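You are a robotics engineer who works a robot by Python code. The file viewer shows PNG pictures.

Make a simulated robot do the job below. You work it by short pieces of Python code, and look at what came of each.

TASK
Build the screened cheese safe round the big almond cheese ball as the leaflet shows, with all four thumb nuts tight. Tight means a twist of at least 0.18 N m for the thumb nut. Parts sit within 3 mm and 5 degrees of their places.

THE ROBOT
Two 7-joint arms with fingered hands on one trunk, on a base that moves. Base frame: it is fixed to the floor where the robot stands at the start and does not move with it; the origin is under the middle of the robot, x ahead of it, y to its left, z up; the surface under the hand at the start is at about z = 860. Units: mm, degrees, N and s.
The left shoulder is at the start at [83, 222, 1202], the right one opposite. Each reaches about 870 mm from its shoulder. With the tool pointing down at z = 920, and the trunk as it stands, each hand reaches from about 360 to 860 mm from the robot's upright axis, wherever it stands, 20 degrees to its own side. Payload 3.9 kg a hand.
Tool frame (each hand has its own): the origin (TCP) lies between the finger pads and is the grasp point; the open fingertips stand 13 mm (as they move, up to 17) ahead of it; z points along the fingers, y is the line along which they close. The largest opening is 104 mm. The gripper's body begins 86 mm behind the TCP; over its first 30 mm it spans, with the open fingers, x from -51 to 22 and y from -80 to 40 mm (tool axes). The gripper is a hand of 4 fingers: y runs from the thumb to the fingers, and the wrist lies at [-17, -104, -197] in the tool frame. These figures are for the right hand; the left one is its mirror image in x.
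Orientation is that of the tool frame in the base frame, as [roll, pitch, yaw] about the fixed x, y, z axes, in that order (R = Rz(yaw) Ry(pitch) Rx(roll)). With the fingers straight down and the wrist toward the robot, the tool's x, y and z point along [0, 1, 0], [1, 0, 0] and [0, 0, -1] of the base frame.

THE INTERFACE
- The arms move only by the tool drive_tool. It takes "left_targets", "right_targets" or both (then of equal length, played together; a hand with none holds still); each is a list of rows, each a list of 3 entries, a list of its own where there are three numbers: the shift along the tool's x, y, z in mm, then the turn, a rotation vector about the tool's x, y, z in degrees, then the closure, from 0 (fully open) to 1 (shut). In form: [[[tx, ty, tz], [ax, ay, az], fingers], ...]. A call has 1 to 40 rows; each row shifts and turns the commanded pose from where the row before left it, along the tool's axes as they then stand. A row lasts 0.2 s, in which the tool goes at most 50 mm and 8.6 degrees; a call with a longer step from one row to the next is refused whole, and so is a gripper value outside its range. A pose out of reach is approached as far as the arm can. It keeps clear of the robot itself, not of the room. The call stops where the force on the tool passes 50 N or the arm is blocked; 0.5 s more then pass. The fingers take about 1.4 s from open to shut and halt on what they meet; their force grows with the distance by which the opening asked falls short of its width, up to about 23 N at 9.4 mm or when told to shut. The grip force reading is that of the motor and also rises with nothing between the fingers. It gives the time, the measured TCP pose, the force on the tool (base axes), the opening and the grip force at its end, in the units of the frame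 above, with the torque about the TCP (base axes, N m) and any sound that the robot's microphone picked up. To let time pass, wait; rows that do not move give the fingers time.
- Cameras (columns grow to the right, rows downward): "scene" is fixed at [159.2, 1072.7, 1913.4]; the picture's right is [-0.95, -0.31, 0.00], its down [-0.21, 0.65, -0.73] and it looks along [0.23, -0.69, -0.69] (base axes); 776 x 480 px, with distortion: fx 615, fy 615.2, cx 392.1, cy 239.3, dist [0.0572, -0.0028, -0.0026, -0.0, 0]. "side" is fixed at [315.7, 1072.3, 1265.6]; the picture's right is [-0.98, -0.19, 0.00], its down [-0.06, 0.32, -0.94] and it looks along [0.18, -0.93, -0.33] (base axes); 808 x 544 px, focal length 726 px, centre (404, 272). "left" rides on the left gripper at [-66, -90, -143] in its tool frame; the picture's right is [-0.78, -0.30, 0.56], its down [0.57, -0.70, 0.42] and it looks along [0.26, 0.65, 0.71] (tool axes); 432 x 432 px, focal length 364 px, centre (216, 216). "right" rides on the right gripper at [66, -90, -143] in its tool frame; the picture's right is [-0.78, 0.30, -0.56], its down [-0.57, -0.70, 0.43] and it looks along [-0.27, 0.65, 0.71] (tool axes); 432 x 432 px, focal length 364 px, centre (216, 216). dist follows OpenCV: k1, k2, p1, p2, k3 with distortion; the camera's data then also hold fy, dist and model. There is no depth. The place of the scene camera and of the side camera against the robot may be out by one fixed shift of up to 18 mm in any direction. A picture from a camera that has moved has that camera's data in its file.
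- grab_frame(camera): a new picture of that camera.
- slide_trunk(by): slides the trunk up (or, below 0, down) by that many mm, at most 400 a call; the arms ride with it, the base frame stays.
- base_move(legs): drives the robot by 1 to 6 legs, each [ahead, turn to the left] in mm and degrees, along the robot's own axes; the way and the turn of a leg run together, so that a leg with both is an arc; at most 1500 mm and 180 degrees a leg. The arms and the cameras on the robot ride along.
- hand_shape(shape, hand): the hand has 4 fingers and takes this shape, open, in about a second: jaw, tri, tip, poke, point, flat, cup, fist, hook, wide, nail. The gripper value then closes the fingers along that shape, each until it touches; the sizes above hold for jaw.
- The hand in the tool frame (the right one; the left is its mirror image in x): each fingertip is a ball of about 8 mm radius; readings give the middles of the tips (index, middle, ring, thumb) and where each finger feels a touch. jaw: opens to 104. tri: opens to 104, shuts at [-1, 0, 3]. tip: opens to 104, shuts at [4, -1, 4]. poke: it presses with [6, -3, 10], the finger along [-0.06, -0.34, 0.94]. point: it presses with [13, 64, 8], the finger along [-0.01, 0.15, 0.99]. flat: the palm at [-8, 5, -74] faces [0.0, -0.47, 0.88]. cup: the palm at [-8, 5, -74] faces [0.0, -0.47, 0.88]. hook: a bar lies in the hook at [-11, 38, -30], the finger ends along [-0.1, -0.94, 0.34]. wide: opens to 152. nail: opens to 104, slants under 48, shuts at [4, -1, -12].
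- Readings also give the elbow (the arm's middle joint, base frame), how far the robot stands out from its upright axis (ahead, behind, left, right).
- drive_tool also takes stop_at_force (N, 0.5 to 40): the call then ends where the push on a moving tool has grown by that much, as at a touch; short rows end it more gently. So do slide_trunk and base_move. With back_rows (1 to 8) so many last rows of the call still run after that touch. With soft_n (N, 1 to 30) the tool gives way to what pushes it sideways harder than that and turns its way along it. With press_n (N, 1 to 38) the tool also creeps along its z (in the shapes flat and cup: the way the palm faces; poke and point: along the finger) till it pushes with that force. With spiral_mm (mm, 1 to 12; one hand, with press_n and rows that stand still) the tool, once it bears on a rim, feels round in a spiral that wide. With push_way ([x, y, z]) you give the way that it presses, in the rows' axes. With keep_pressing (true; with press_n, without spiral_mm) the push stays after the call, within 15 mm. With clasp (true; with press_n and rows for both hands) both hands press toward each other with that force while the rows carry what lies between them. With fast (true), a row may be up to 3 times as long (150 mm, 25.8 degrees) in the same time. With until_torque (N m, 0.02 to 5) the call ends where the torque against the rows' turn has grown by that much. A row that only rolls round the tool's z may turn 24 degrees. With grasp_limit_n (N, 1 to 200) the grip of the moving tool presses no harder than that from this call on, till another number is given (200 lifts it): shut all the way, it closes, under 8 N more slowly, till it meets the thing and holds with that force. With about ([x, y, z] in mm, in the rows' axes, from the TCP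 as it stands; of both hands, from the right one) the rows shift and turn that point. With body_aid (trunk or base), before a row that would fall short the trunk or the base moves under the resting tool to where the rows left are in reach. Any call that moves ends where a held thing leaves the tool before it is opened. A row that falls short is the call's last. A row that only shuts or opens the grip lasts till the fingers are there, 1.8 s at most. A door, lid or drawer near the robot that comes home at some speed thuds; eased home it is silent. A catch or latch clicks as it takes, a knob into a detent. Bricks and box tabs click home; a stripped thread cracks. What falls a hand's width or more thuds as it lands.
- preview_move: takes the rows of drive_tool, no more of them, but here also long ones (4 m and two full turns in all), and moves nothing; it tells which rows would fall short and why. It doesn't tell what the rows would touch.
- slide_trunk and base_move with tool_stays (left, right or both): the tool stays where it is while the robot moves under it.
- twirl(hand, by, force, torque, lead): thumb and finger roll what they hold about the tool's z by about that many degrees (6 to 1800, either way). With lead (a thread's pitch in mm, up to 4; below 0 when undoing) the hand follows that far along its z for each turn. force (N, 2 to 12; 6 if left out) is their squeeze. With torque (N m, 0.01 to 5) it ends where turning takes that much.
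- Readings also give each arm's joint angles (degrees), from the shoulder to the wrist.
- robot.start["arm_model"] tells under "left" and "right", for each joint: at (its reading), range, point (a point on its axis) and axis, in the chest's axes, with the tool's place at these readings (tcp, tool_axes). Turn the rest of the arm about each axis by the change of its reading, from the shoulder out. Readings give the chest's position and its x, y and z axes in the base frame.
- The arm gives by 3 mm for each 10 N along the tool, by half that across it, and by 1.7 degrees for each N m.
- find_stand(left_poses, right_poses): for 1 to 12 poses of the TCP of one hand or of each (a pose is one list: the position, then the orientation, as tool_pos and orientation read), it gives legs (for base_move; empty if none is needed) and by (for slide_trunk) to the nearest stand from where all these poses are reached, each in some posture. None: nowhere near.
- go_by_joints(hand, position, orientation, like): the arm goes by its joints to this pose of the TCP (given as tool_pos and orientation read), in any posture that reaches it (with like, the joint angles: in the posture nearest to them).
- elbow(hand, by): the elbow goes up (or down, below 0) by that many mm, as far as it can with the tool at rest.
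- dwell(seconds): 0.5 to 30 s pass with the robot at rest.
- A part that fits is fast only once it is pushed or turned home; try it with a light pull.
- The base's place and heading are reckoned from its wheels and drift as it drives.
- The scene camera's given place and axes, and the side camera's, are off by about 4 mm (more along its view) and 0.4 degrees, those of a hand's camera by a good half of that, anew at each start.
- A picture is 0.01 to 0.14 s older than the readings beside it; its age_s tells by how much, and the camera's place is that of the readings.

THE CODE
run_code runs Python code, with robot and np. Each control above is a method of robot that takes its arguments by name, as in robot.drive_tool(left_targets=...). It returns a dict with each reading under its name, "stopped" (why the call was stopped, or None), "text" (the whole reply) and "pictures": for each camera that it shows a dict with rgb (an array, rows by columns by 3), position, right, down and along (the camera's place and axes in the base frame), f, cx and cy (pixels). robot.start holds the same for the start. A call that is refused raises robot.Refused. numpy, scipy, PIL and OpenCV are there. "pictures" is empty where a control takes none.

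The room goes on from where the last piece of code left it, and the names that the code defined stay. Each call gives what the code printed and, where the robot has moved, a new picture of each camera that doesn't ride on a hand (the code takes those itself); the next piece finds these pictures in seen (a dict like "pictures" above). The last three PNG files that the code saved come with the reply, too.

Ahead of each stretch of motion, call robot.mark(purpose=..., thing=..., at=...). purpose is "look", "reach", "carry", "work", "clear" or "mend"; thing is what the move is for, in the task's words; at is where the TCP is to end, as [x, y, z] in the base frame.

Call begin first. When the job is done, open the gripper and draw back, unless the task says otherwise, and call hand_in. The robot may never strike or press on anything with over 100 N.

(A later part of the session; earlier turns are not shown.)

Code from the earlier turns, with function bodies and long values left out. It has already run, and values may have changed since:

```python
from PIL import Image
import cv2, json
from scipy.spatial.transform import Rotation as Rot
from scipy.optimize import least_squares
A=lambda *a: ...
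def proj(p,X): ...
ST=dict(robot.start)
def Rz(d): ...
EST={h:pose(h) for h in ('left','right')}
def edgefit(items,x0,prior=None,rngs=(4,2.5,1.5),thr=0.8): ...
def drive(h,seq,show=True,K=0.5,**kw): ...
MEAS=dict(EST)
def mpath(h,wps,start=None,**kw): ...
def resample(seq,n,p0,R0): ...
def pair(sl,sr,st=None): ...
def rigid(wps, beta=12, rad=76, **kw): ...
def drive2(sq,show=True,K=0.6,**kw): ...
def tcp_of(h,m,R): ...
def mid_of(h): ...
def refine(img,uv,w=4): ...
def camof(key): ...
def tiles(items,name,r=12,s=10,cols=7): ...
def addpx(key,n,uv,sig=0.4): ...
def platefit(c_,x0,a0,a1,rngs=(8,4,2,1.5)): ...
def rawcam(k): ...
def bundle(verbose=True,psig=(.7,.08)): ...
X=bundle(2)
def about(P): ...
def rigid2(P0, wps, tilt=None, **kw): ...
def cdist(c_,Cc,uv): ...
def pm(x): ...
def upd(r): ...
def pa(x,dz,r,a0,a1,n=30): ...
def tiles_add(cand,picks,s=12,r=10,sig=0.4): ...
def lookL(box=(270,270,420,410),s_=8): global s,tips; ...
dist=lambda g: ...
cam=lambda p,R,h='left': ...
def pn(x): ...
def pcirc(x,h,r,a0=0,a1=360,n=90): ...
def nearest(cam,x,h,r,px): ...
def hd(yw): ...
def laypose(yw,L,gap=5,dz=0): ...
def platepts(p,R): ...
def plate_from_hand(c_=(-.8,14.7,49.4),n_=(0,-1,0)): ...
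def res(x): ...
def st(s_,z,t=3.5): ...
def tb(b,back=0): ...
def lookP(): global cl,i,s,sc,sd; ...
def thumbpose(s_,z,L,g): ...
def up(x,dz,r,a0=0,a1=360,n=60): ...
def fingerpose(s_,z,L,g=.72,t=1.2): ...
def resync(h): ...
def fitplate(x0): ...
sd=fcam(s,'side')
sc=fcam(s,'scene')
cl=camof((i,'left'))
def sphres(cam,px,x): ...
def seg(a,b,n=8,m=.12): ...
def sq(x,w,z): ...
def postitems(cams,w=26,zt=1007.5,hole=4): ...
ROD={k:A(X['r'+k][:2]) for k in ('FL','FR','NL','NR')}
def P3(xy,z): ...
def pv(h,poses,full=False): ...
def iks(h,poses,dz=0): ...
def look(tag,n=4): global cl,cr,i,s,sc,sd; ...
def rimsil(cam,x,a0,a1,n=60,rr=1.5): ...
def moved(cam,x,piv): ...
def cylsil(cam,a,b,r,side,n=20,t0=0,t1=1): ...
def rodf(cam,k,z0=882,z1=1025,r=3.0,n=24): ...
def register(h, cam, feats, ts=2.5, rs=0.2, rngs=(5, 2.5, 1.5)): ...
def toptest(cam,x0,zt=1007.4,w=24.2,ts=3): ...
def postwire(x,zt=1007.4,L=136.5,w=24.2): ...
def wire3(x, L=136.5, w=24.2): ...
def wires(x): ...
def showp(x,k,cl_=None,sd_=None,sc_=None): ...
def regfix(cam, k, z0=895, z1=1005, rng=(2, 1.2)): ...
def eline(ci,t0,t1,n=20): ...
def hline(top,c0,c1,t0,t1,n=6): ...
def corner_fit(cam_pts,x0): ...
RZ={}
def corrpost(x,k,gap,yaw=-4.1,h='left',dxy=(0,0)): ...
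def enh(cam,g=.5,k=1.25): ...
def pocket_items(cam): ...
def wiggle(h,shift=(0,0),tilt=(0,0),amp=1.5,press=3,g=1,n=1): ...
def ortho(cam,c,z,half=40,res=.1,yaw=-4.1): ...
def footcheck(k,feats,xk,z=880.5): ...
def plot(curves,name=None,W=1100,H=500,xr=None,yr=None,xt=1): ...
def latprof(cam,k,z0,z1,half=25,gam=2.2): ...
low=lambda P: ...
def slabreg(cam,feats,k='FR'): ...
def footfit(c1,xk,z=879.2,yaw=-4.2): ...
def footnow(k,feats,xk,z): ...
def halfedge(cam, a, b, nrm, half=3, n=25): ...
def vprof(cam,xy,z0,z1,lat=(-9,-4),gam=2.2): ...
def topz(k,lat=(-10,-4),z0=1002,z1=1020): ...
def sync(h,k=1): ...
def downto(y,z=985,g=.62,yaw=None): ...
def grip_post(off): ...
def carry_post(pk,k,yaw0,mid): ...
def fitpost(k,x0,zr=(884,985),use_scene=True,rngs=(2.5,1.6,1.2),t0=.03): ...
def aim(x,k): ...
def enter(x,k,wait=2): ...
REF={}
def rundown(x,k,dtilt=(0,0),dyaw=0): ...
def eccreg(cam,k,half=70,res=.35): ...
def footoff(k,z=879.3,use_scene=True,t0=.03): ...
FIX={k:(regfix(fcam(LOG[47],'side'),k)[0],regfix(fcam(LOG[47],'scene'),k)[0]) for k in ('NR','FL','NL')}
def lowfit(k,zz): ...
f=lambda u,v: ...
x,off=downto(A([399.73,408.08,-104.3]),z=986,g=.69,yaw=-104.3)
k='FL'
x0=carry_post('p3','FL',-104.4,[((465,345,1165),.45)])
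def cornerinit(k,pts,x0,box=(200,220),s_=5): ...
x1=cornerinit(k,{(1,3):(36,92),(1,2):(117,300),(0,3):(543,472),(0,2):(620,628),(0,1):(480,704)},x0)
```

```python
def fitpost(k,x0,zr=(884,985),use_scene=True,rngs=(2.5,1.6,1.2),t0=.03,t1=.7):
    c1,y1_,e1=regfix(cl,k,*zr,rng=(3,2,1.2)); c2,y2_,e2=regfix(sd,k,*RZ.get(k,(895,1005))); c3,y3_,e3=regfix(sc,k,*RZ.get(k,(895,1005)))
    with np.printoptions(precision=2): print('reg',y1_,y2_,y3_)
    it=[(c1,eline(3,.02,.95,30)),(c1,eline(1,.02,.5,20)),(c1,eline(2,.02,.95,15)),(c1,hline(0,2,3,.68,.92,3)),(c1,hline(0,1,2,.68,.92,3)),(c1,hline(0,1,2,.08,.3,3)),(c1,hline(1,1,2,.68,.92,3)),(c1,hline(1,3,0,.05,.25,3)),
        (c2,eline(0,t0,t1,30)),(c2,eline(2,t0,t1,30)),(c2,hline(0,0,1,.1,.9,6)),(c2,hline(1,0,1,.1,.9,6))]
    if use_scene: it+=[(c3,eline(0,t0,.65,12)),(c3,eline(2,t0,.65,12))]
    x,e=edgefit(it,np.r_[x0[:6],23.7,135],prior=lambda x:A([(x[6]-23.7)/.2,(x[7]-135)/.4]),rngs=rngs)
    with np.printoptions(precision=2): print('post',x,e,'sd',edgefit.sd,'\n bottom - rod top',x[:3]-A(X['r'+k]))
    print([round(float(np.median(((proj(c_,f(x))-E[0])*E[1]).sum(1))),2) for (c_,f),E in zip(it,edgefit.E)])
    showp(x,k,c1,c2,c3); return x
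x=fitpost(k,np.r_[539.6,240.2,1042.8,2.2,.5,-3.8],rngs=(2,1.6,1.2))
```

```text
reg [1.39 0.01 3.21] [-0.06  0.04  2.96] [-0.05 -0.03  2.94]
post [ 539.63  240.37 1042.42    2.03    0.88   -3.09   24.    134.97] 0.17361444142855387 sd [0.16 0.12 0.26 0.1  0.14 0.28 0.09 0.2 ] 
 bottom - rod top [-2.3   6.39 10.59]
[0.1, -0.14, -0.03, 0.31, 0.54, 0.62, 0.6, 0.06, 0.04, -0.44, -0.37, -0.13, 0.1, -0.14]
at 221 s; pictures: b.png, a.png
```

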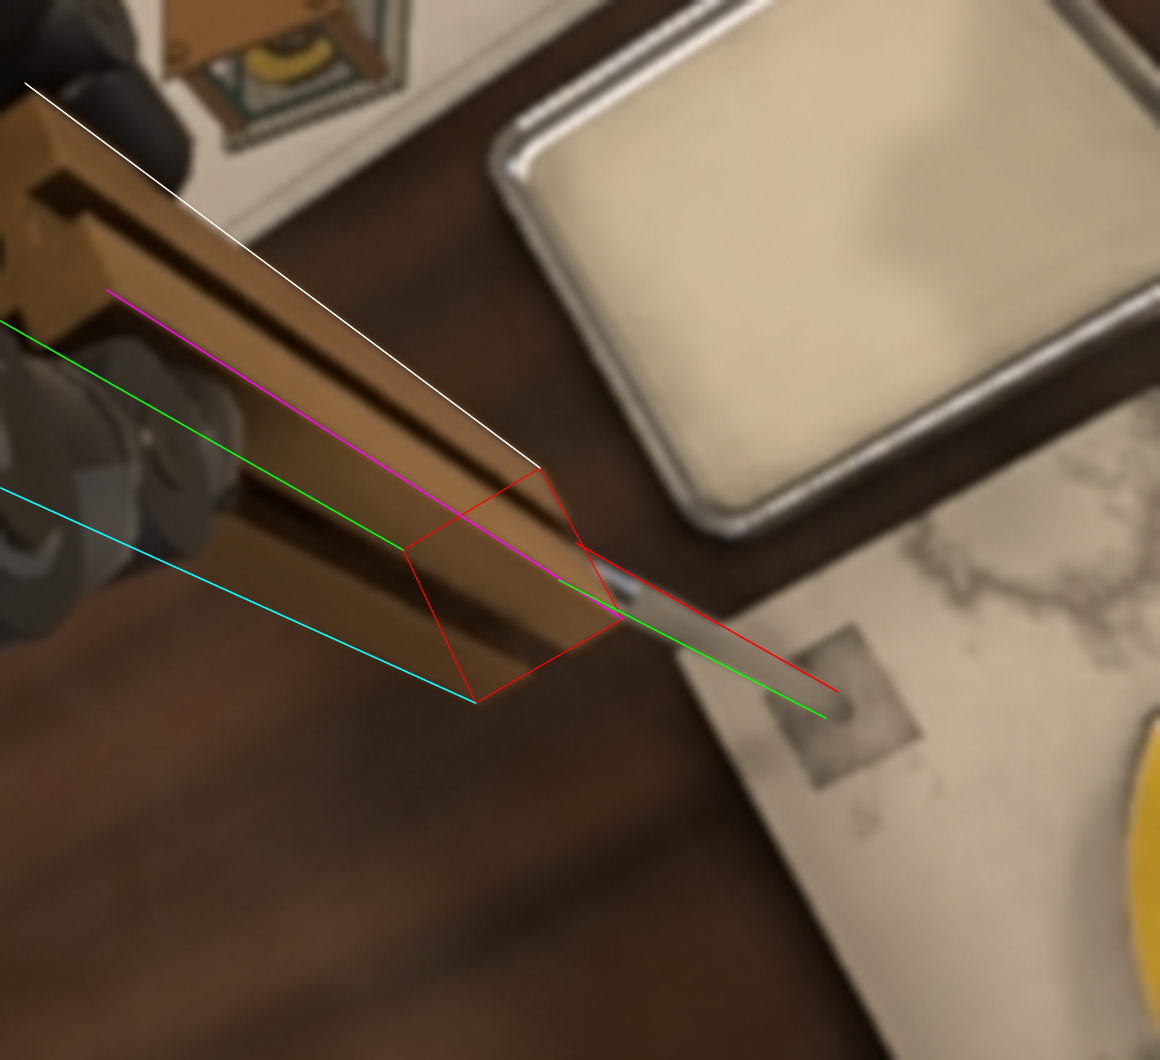

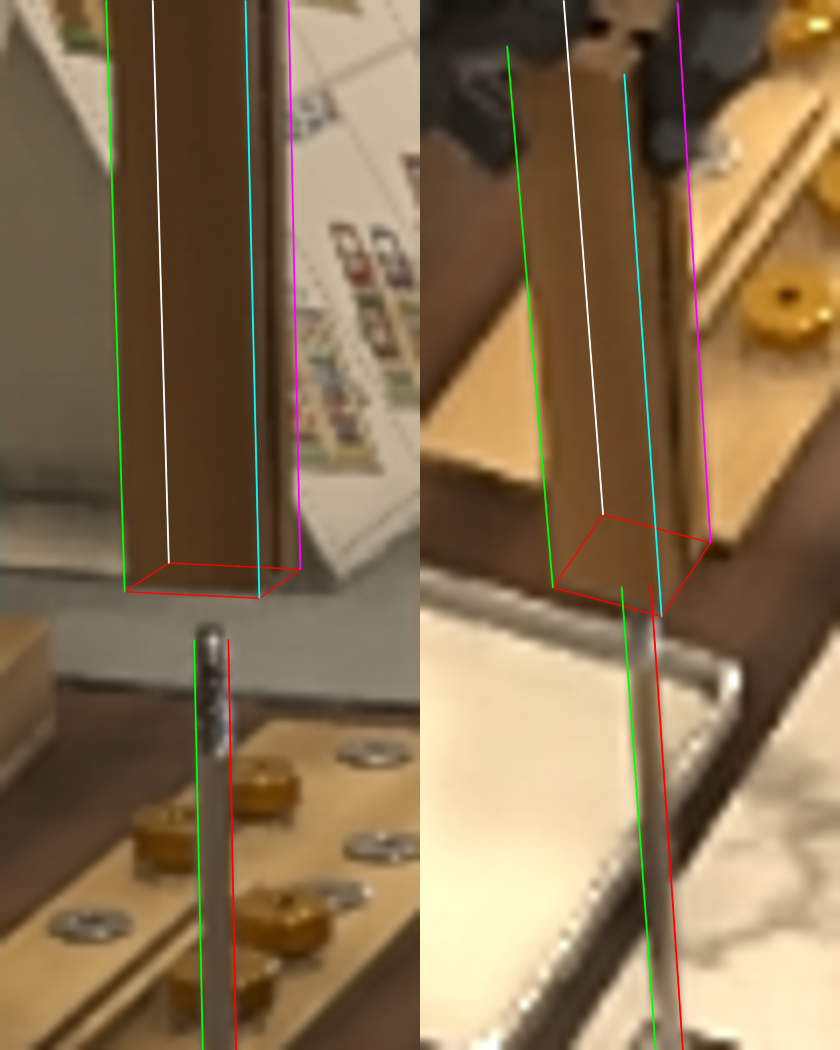

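```python
x=aim(x,k)
```

```text
t 222.0 stopped: None
  left [541.1, 233.3, 1149.7] [178.9, 2.1, 85.1] F [0.4, 0.1, -1.1] T [-0.04, 0.0, 0.0] w 17.9 g 20.1 el [185.3, 464.7, 1496.5] q [85.2, 53.2, -106.4, 108.7, 38.9, -36.7, 80.6]
    left_touch : [[-8.3, 11.0, 2.5], [11.1, 10.9, 2.4], None, [0.5, -11.5, 0.5]]
    left joints allow a turn about the tool's z of : [40.0, -130.0]
  fused [ 541.57  232.39 1150.03] meas-target [-0.84  0.7  -1.12] [-0.   -0.09  0.1 ] rows 5
reg [ 0.54 -0.01  3.23] [-0.05  0.02  2.97] [-0.07 -0.04  2.94]
post [ 543.15  235.66 1034.57    0.13   -0.12   -4.69   24.01  134.97] 0.15583017110978456 sd [0.15 0.11 0.3  0.1  0.14 0.28 0.08 0.2 ] 
 bottom - rod top [1.21 1.68 2.74]
[0.09, -0.08, -0.02, 0.37, 0.65, 0.7, 0.65, -0.07, -0.01, -0.49, -0.62, -0.39, 0.11, -0.25]
at 222 s; pictures: scene, side, b.png, a.png
```

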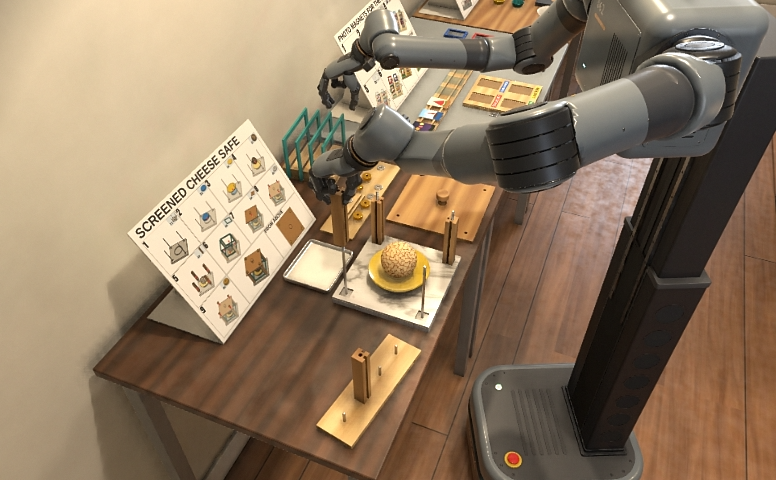

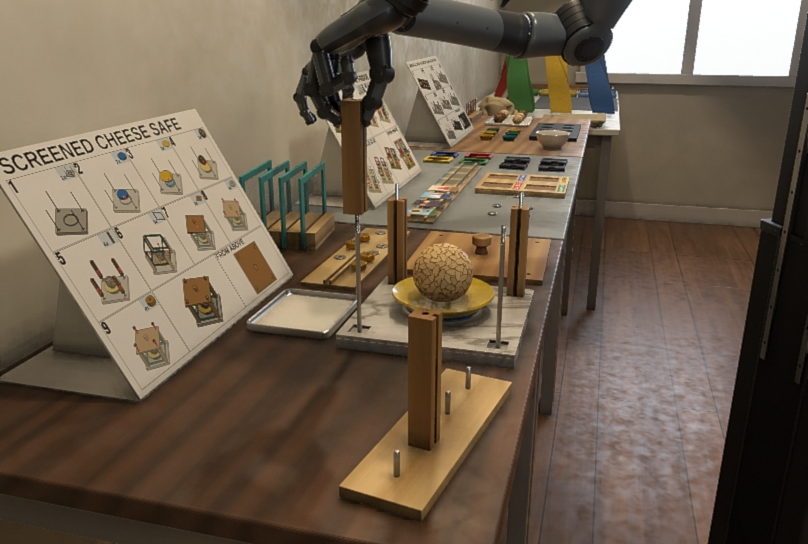

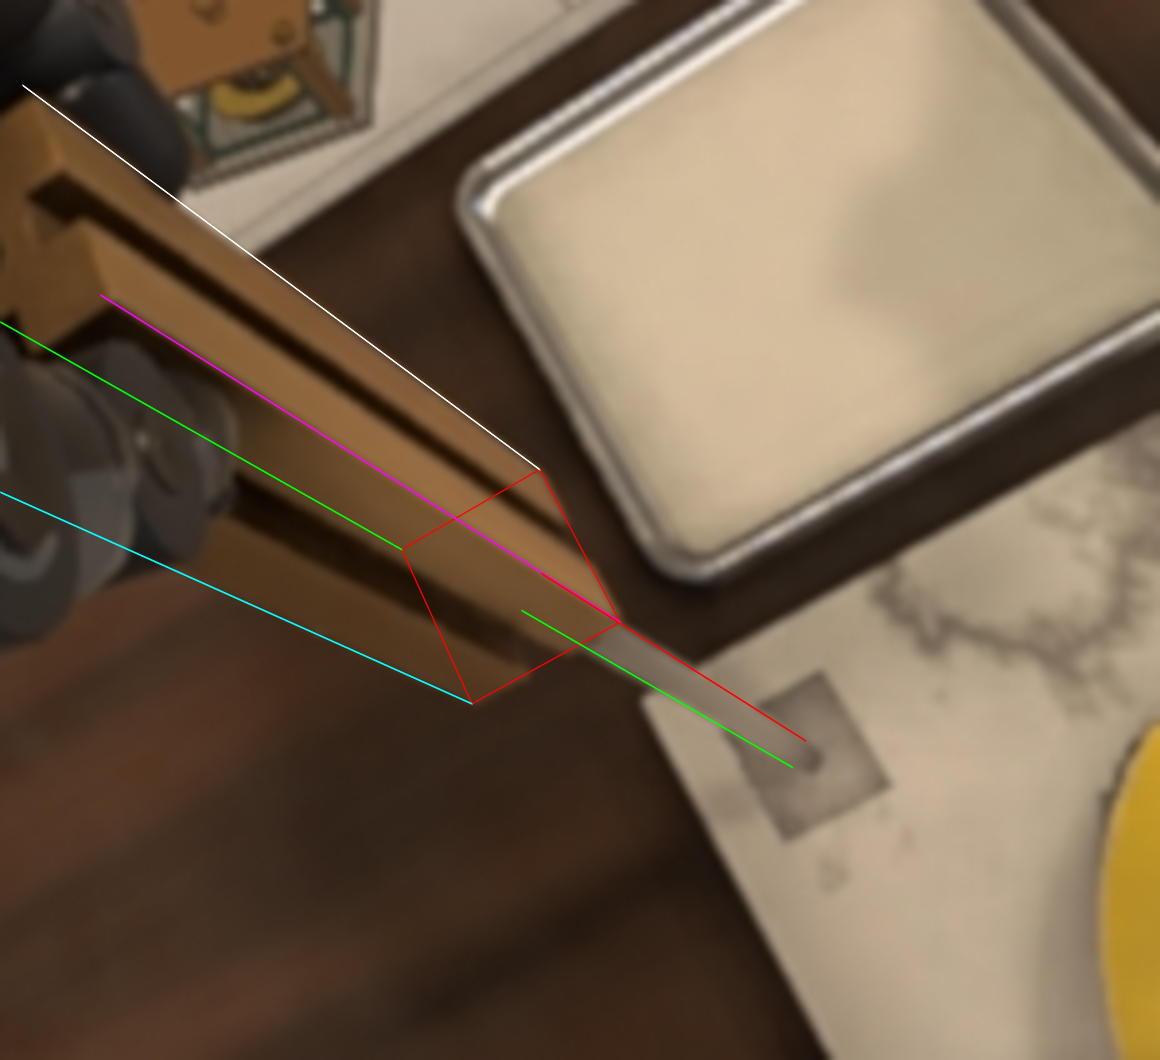

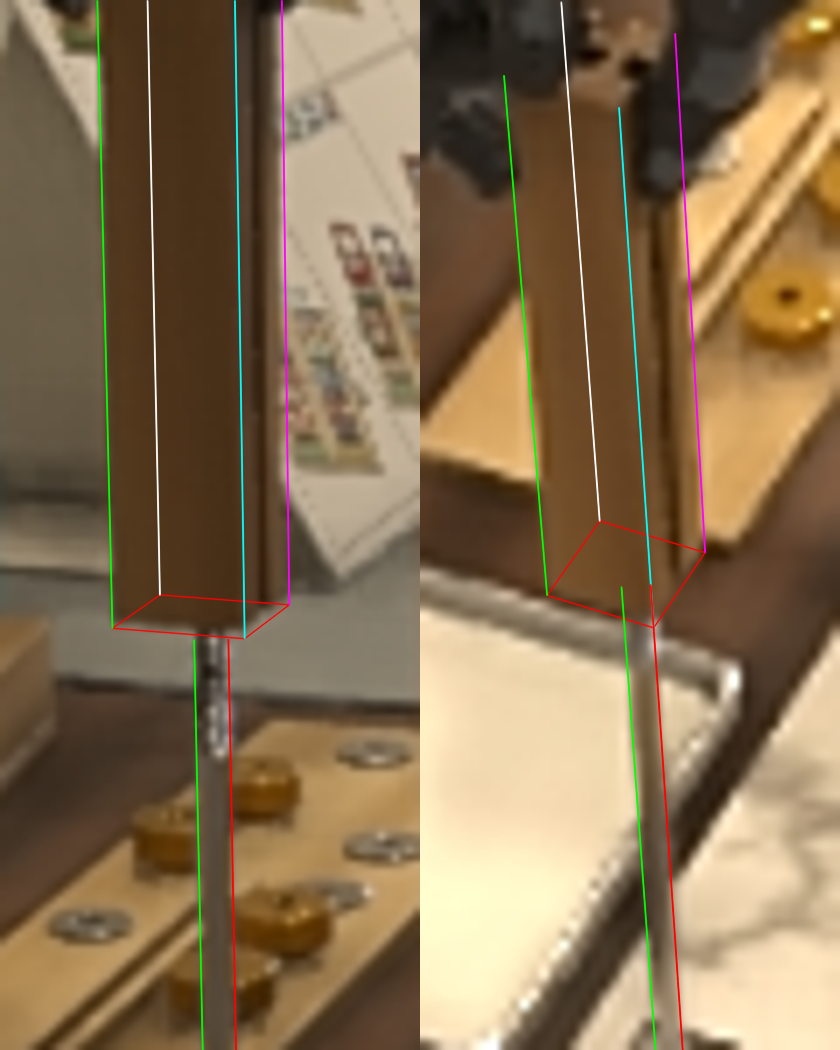

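```python
x=enter(x,k)
```

```text
t 224.4 stopped: None
  left [540.8, 230.5, 1132.1] [178.9, 2.1, 85.7] F [0.3, 0.3, -0.9] T [-0.02, 0.01, 0.01] w 17.9 g 19.9 el [190.0, 460.5, 1481.2] q [82.4, 51.7, -105.9, 107.1, 35.9, -37.0, 82.2]
    left_touch : [[-7.8, 10.9, 3.4], [10.9, 11.3, 3.3], None, [0.5, -11.3, 1.6]]
    left joints allow a turn about the tool's z of : [40.0, -140.0]
  fused [ 540.55  230.56 1132.3 ] meas-target [-0.92  0.31 -0.12] [ 0.1  -0.15  0.04] rows 10
reg [ 0.7  -0.05  3.15] [-0.03  0.02  2.97] [ 0.01 -0.05  2.95]
post [ 542.01  234.09 1016.42    0.13   -0.04   -4.26   24.06  135.01] 0.13121587674810503 sd [0.15 0.12 0.27 0.09 0.14 0.27 0.08 0.19] 
 bottom - rod top [  0.08   0.12 -15.41]
[0.07, -0.09, -0.01, 0.36, 0.28, 0.68, 0.53, 0.03, 0.03, -0.45, -0.46, -0.25, 0.11, -0.13]
at 224 s; pictures: scene, side, b.png, a.png
```

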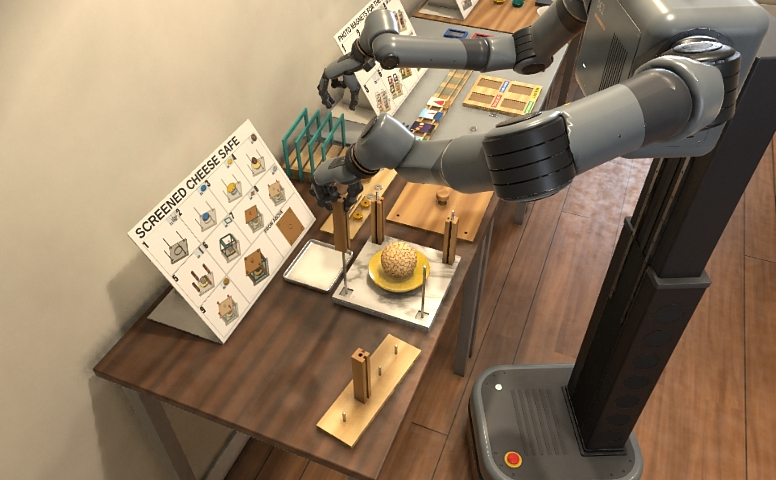

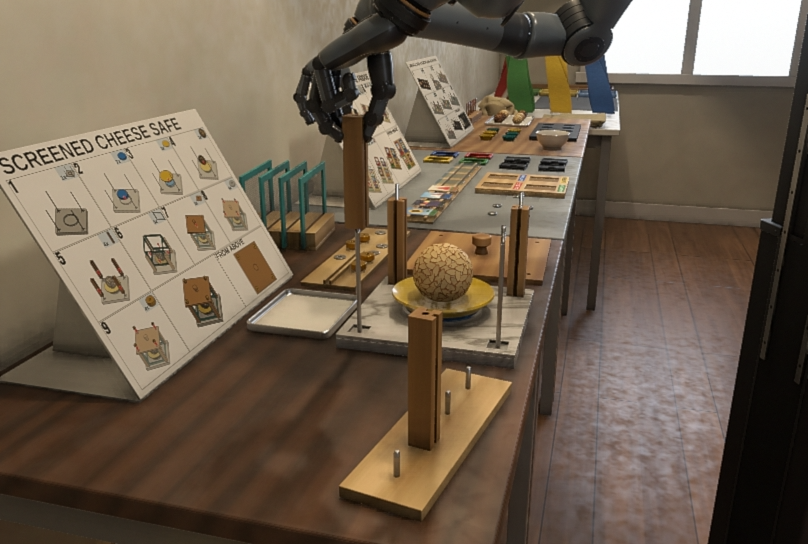

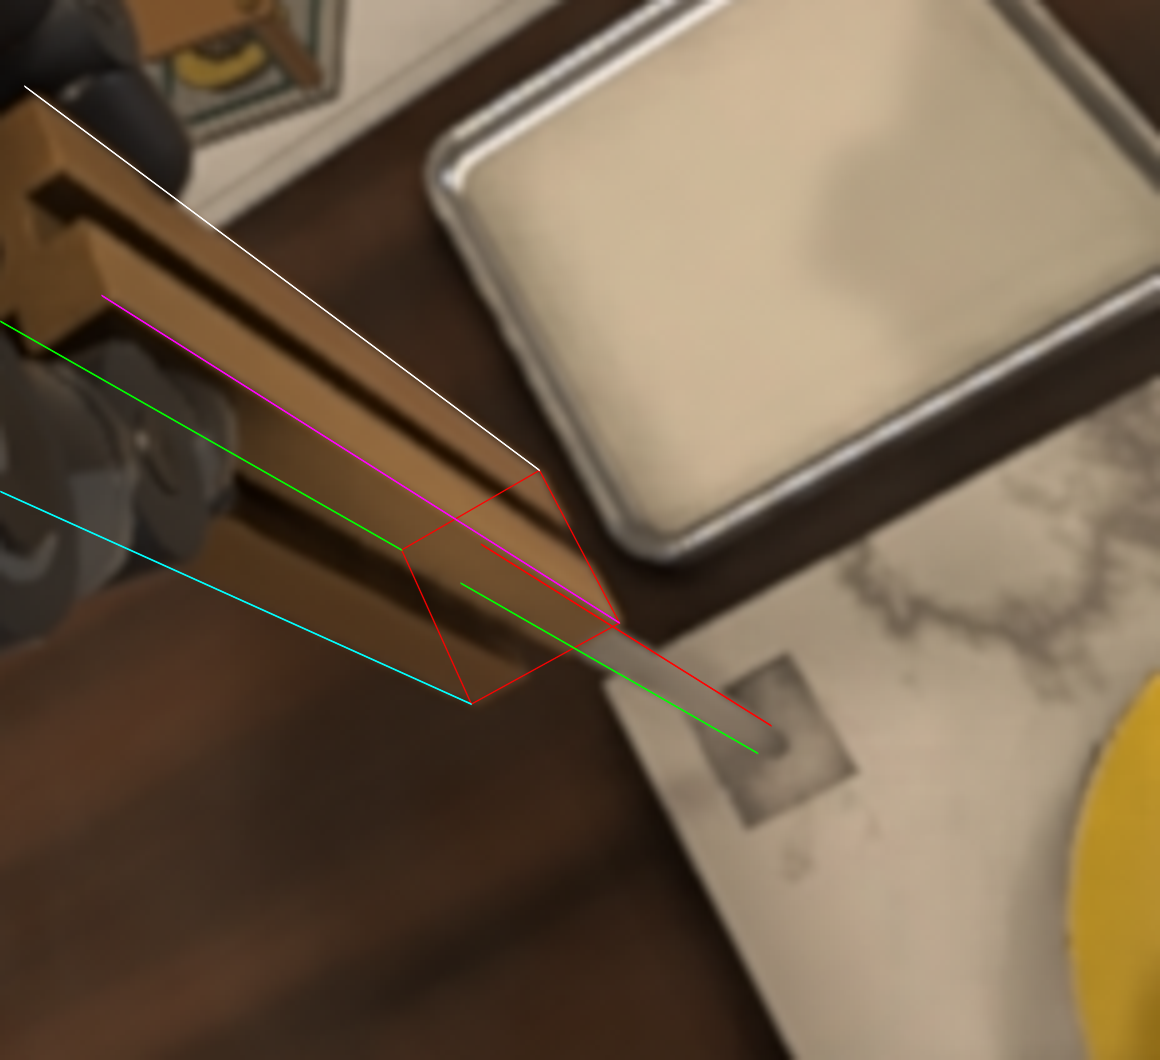

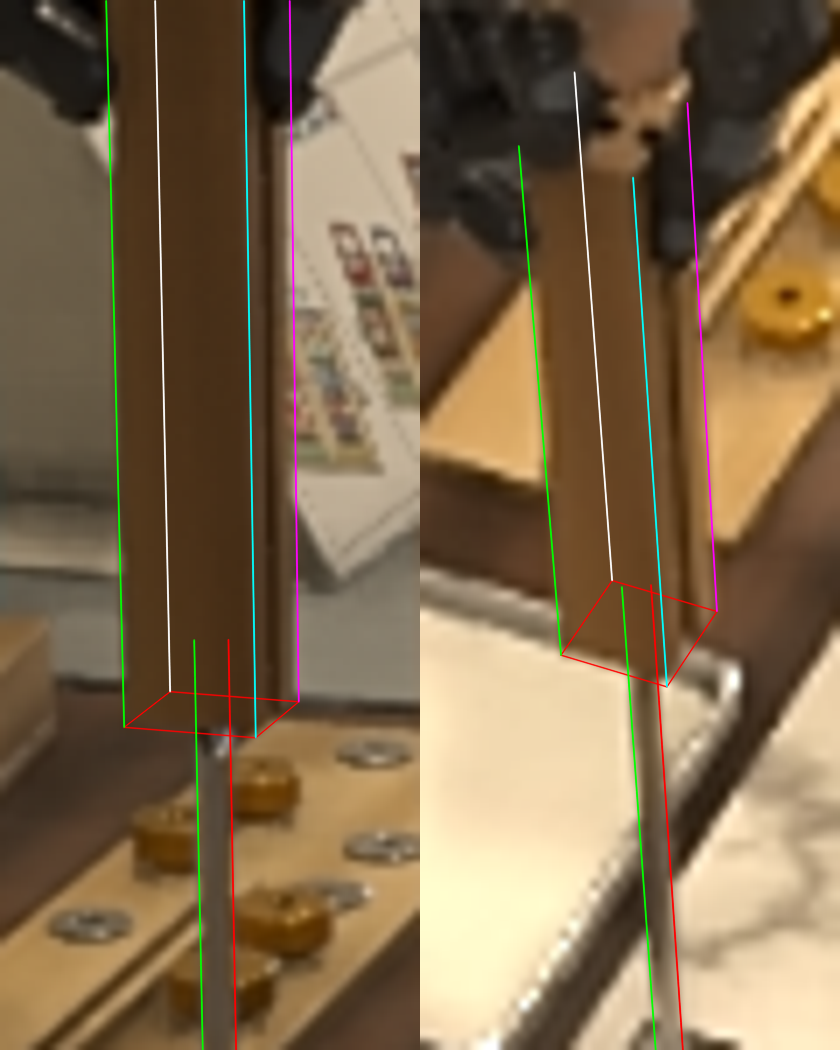

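```python
def rundown(x,k,dtilt=(0,0),dyaw=0):
    REF[k]=regfix(cl,k,884,965,rng=(3,2,1.2))[0]
    FIX[k]=(regfix(sd,k,*RZ.get(k,(895,1005)))[0],regfix(sc,k,*RZ.get(k,(895,1005)))[0]) if k not in FIX else FIX[k]
    p0,R0=EST['left']; hgt=MEAS['left'][0][2]-x[2]; R1=Rz(dyaw)*Rot.from_rotvec(np.radians([dtilt[0],dtilt[1],0]))*R0
    off=x[:2]-ROD[k]+hgt*np.radians([x[4],-x[3]]); d=A([-off[0],-off[1],0])
    H=x[2]-879.2; rundown.zrim=MEAS['left'][0][2]-H
    zs=np.r_[np.linspace(5,H-6,int((H-11)/5)+1),H-3,H-1,H+.5,H+2,H+3.5,H+5,H+6.3,H+7.5]
    r=drive('left',[(p0+d-A([0,0,z]),R1,1) for z in zs],K=0,stop_at_force=3)
    print('below rim by',rundown.zrim-MEAS['left'][0][2])
print(FIX.keys(),RZ)
rundown(x,k,dtilt=(-.1,0))
x,off=footoff(k)
```

```text
dict_keys(['NR', 'FL', 'NL']) {}
t 227.6 stopped: stopped in row 14 (left hand): the force on the tool changed by as much as was asked; the commanded pose now lies on the row's line, as far along as the tool got
  left [541.7, 230.5, 1073.4] [178.9, 2.3, 85.6] F [0.0, 0.8, -0.1] T [0.02, 0.06, -0.02] w 17.9 g 19.7 el [195.6, 452.1, 1436.9] q [74.3, 46.8, -105.5, 99.2, 27.8, -34.2, 85.1]
    left_touch : [[-8.2, 10.8, 2.1], [11.0, 10.4, 2.7], None, [0.5, -10.5, 0.6]]
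    left joints allow a turn about the tool's z of : [110.0, -140.0]
    stopped in row 14 (left hand) : the force on the tool changed by as much as was asked; the commanded pose now lies on the row's line, as far along as the tool got
  fused [ 541.35  229.51 1073.23] meas-target [-0.12 -0.89 85.52] [-0.14 -0.17 -0.03] rows 34
below rim by -78.14333619660522
ecc [-0.1  0.7  0. ] 0.99 24718
foot off [-0.21, -0.15] z 879.3 tilt,yaw [0.19, 0.35, -4.85] sd [0.3, 0.21, 0.47, 0.14, 0.25, 0.48]
at 228 s; pictures: scene, side, b.png
```

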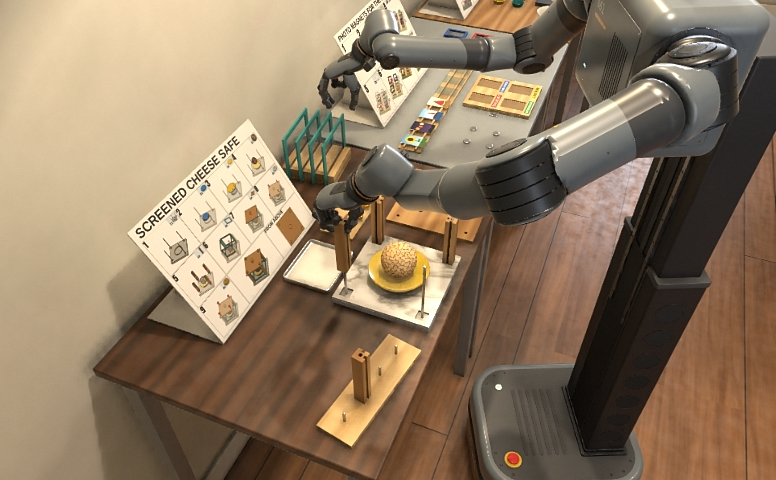

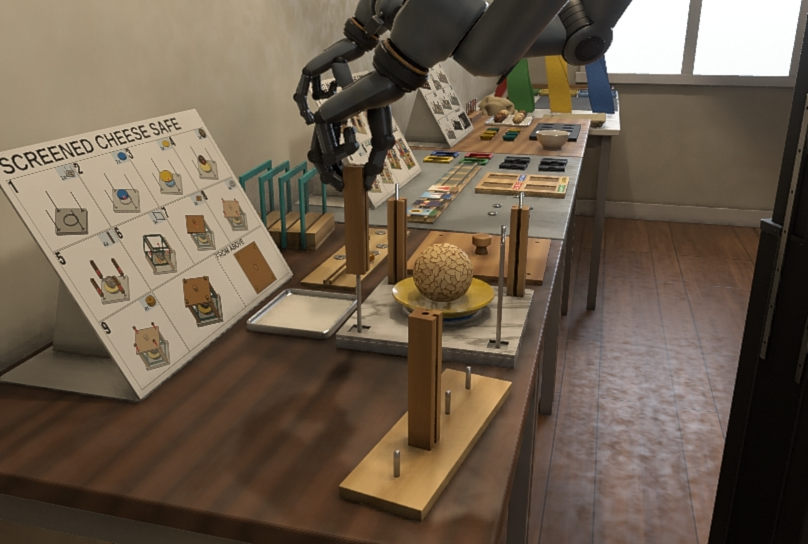

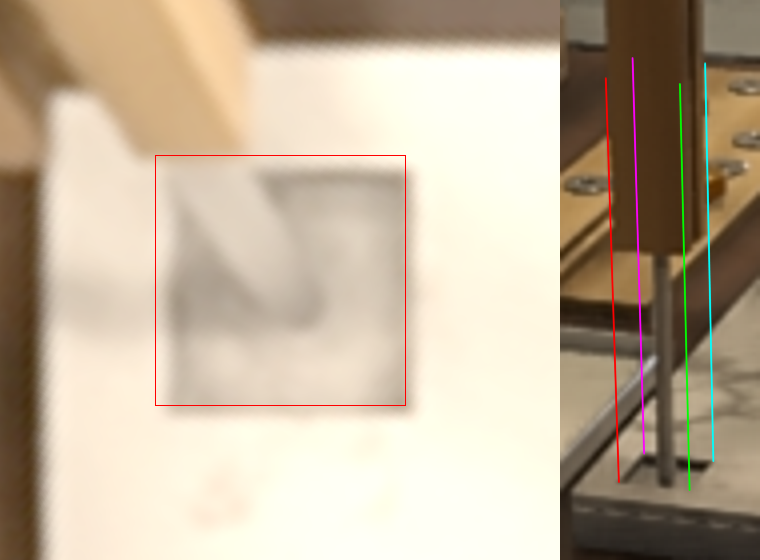

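```python
xx=fitpost(k,np.r_[ROD[k],957.4,0,0,-4.3],zr=(884,930),t1=.6)
print(ST['left_force'],ST['left_torque'])
r=robot.dwell(seconds=.5); print(r['text'][:900])
```

```text
reg [ 0.73 -0.02  3.42] [ 0.07 -0.01  2.88] [ 1.41 -0.53  3.53]
post [541.96 234.7  957.37   1.1    0.34  -3.37  24.2  134.96] 0.19619158113131555 sd [0.17 0.12 0.36 0.1  0.17 0.26 0.08 0.22] 
 bottom - rod top [  0.03   0.73 -74.46]
[0.09, -0.07, 0.01, 0.52, 0.57, 0.93, 0.49, -0.13, 0.02, -0.45, -0.63, -0.36, -0.26, -0.51]
[0.0, 0.8, -0.1] [0.02, 0.06, -0.02]
t: 228.1
left_tool_pos: [541.8, 230.4, 1073.3]
left_orientation: [178.9, 2.3, 85.6]
left_force: [-0.5, 1.3, -0.5]
left_mean force: [-1.1, 0.96, 0.0]
left_torque: [0.02, 0.05, 0.01]
left_gripper_width: 17.9
left_gripper_force: 20.2
left_shape: tri
left_fingertips: [[-7.5, 16.0, 4.6], [11.7, 16.2, 2.4], [30.4, -4.2, -64.9], [-0.4, -14.3, 2.5]]
left_touch: [[-8.5, 11.3, 2.5], [11.3, 11.0, 4.0], -, [-0.2, -10.8, 0.1]]
left_joint angles: [74.3, 46.7, -105.5, 99.1, 27.8, -34.3, 85.1]
left_elbow: [194.8, 451.0, 1435.9]
right_tool_pos: [700.5, -172.4, 1092.8]
right_orientation: [-180.0, 0.2, 91.9]
right_force: [0.2, 1.2, 0.1]
right_mean force: [-0.14, -0.52, 0.32]
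right_torque: [-0.02, -0.02, 0.0]
right_gripper_width: 41.9
right_gripper_force: 0.0
right_shape: tri
right_fingertips: [[8.6, 29.0, 4.5], [-11.8, 28.7, 3.9], [-29.2, -7.1, -54.3], [-0.8, -28.7, 3.0]]
right_joint angles: [8.8, 35.7, -6
at 228 s; pictures: scene, side, b.png, a.png
```

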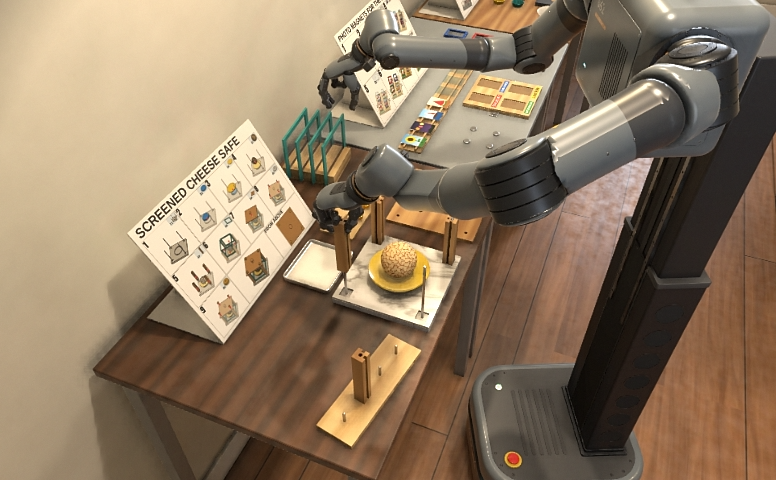

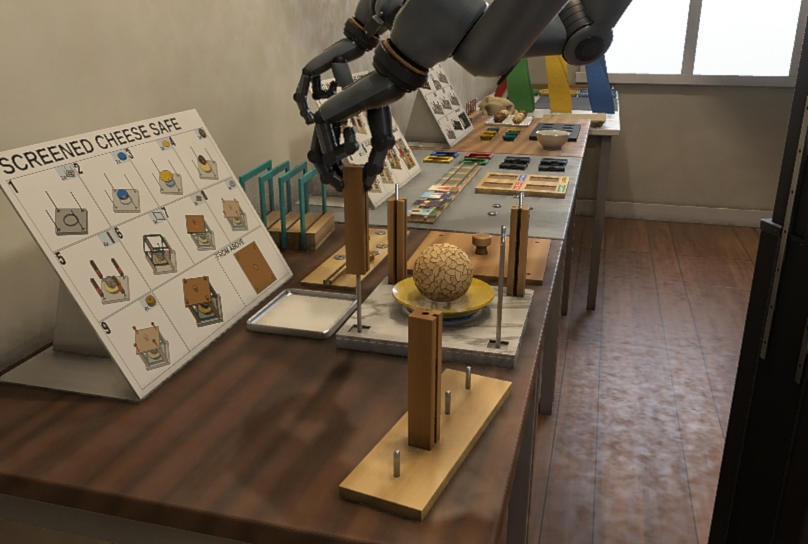

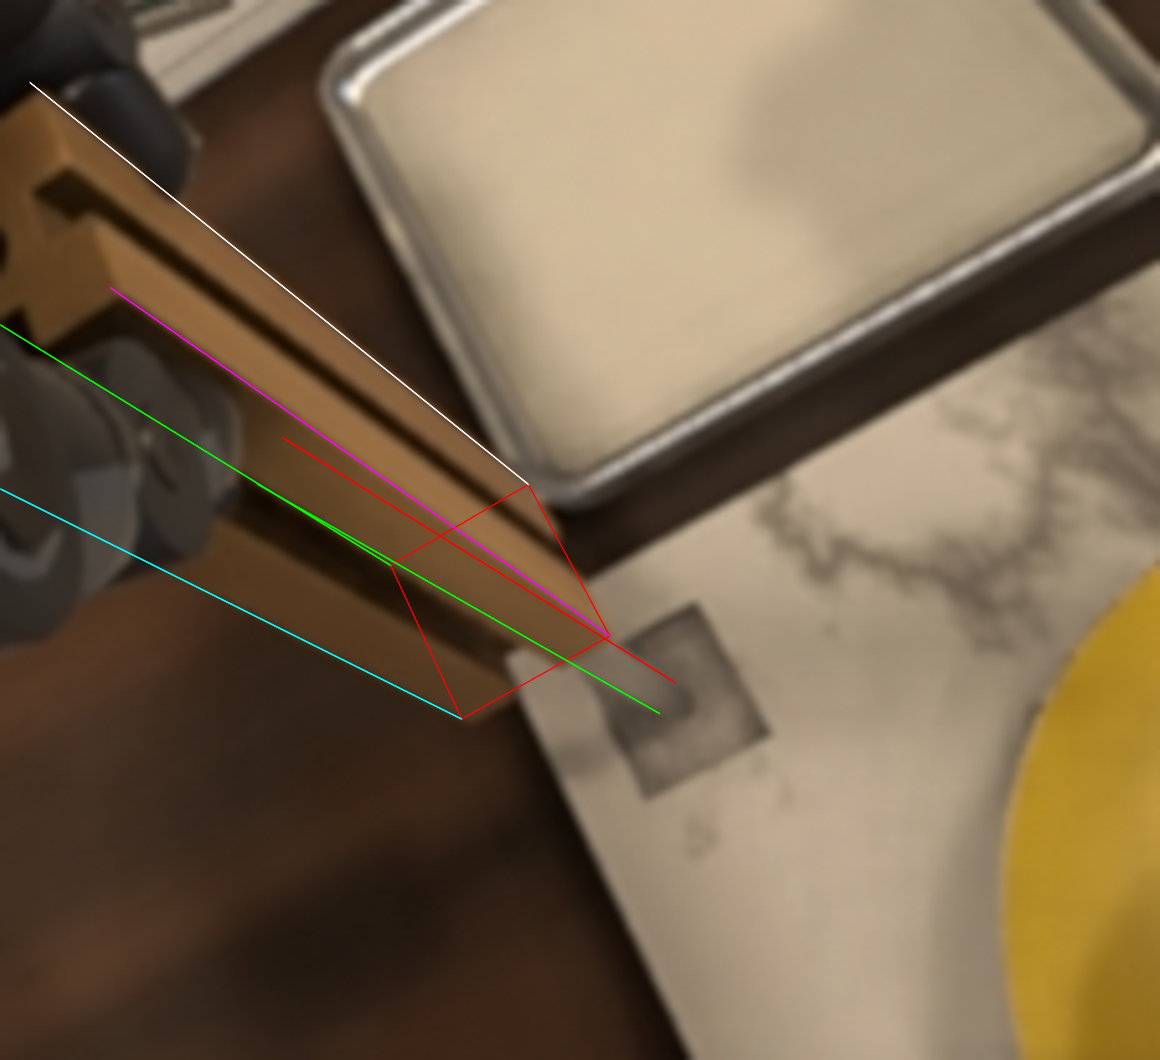

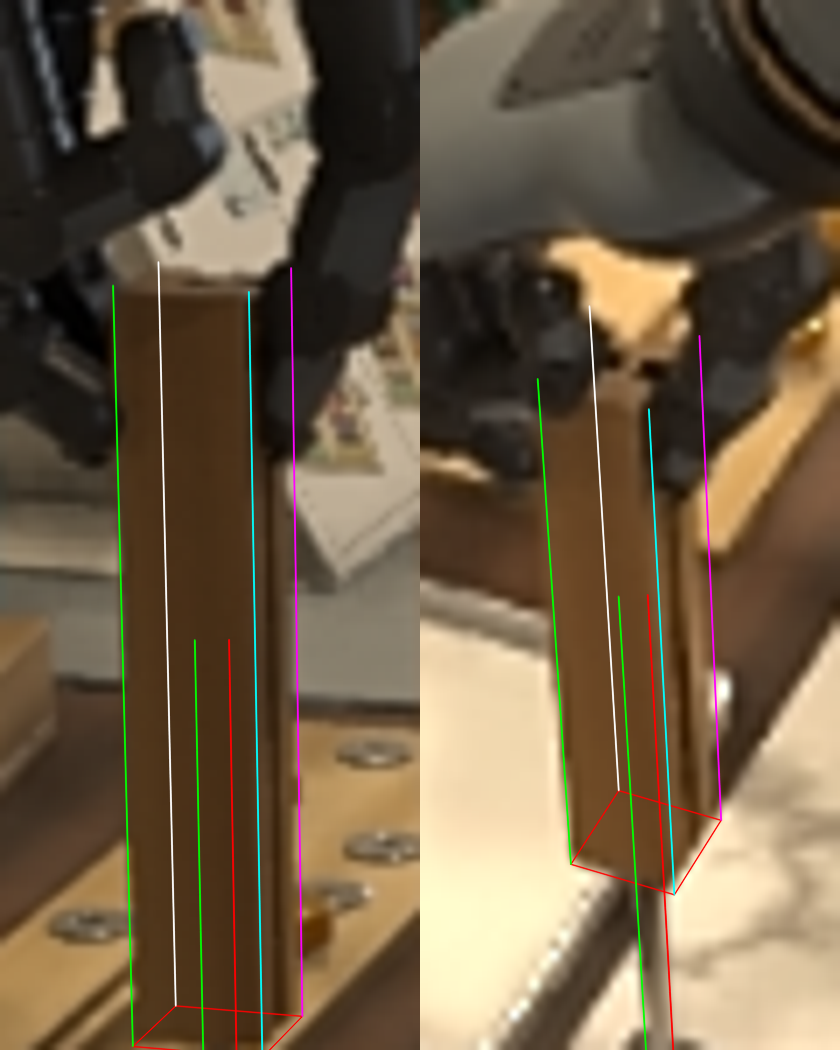

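```python
def rundown2(x,k,shift,F=4.5,dyaw=0,dtilt=(0,0)):
    p0,R0=EST['left']; H=x[2]-879.2; d=A([shift[0],shift[1],0]); rundown.zrim=MEAS['left'][0][2]-H
    R1=Rz(dyaw)*Rot.from_rotvec(np.radians([dtilt[0],dtilt[1],0]))*R0
    zs=np.r_[0,2,np.linspace(6,H-6,int((H-12)/5)+2),H-3,H-1,H+.5,H+2,H+3.5,H+5,H+6.3,H+7.5]
    r=drive('left',[(p0+d-A([0,0,z]),R1,1) for z in zs],K=0,stop_at_force=F)
    print('below rim by',rundown.zrim-MEAS['left'][0][2])
rundown2(xx,k,(-.8,1.7),dyaw=-.3)
if abs(rundown.zrim-MEAS['left'][0][2])<7: x,off=footoff(k,z=879.2-max(0,rundown.zrim-MEAS['left'][0][2]-.5))
```

```text
t 233.4 stopped: stopped in row 24 (left hand): the force on the tool changed by as much as was asked; the commanded pose now lies on the row's line, as far along as the tool got
  left [541.6, 232.8, 994.7] [178.8, 2.5, 85.6] F [0.3, -0.1, 1.0] T [0.01, -0.01, 0.02] w 17.9 g 19.9 el [195.3, 435.5, 1378.8] q [64.5, 39.7, -104.7, 86.4, 18.5, -29.5, 87.9]
    left_touch : [[-7.8, 10.6, 3.3], [11.0, 10.1, 2.5], None, [-0.1, -11.9, 1.1]]
    left joints allow a turn about the tool's z of : [90.0, -120.0]
    stopped in row 24 (left hand) : the force on the tool changed by as much as was asked; the commanded pose now lies on the row's line, as far along as the tool got
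  fused [541.61 232.24 994.61] meas-target [1.06 1.03 7.06] [-0.12 -0.13  0.31] rows 25
below rim by 0.4449950737796371
ecc [ 1.5 -0.4  0. ] 0.8 23776
foot off [1.05, -1.26] z 879.9 tilt,yaw [-0.07, 0.06, -2.77] sd [0.17, 0.14, 0.56, 0.12, 0.19, 0.29]
at 233 s; pictures: scene, side, b.png
```

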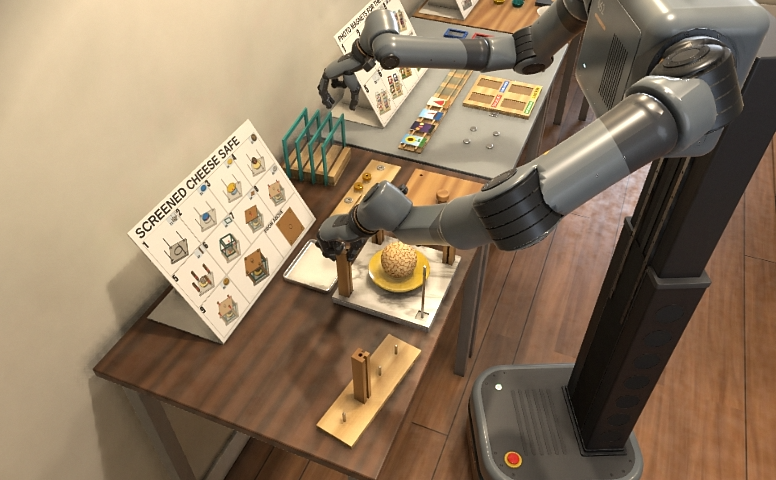

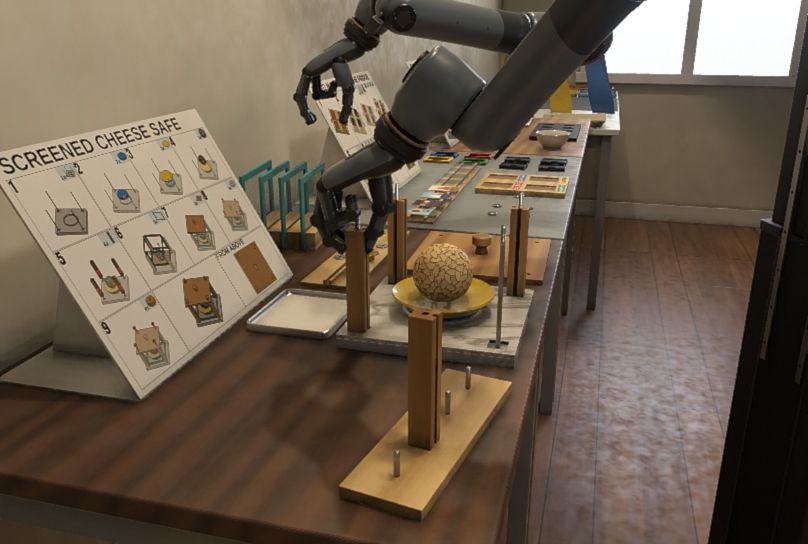

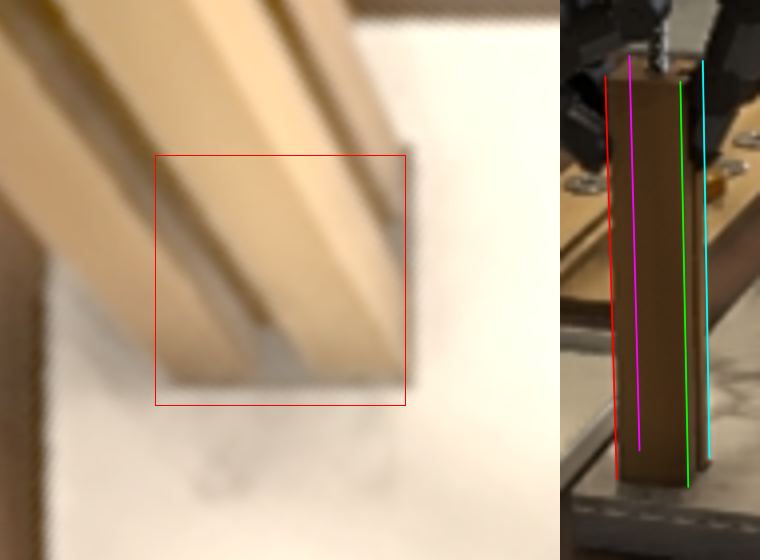

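```python
def footview(k,half=20,res=.04,g=.7,kk=1.15):
    c1=eccreg(cl,k); o=ortho(enh(c1,g,kk),X['b'+k][:2],879.2,half=half,res=res); n=o.shape[0]
    for m in np.arange(-half,half+1,5):
        u=int(n/2+m/res); cv2.line(o,(u,0),(u,12),(255,0,0),1); cv2.line(o,(0,u),(12,u),(255,0,0),1)
    Image.fromarray(o).save('b.png')
footview(k)
o=ortho(enh(REF[k],.7,1.15),X['b'+k][:2],879.2,half=20,res=.04); Image.fromarray(o).save('a.png')
```

```text
ecc [ 1.5 -0.4  0. ] 0.8 23776
at 233 s; pictures: b.png, a.png
```

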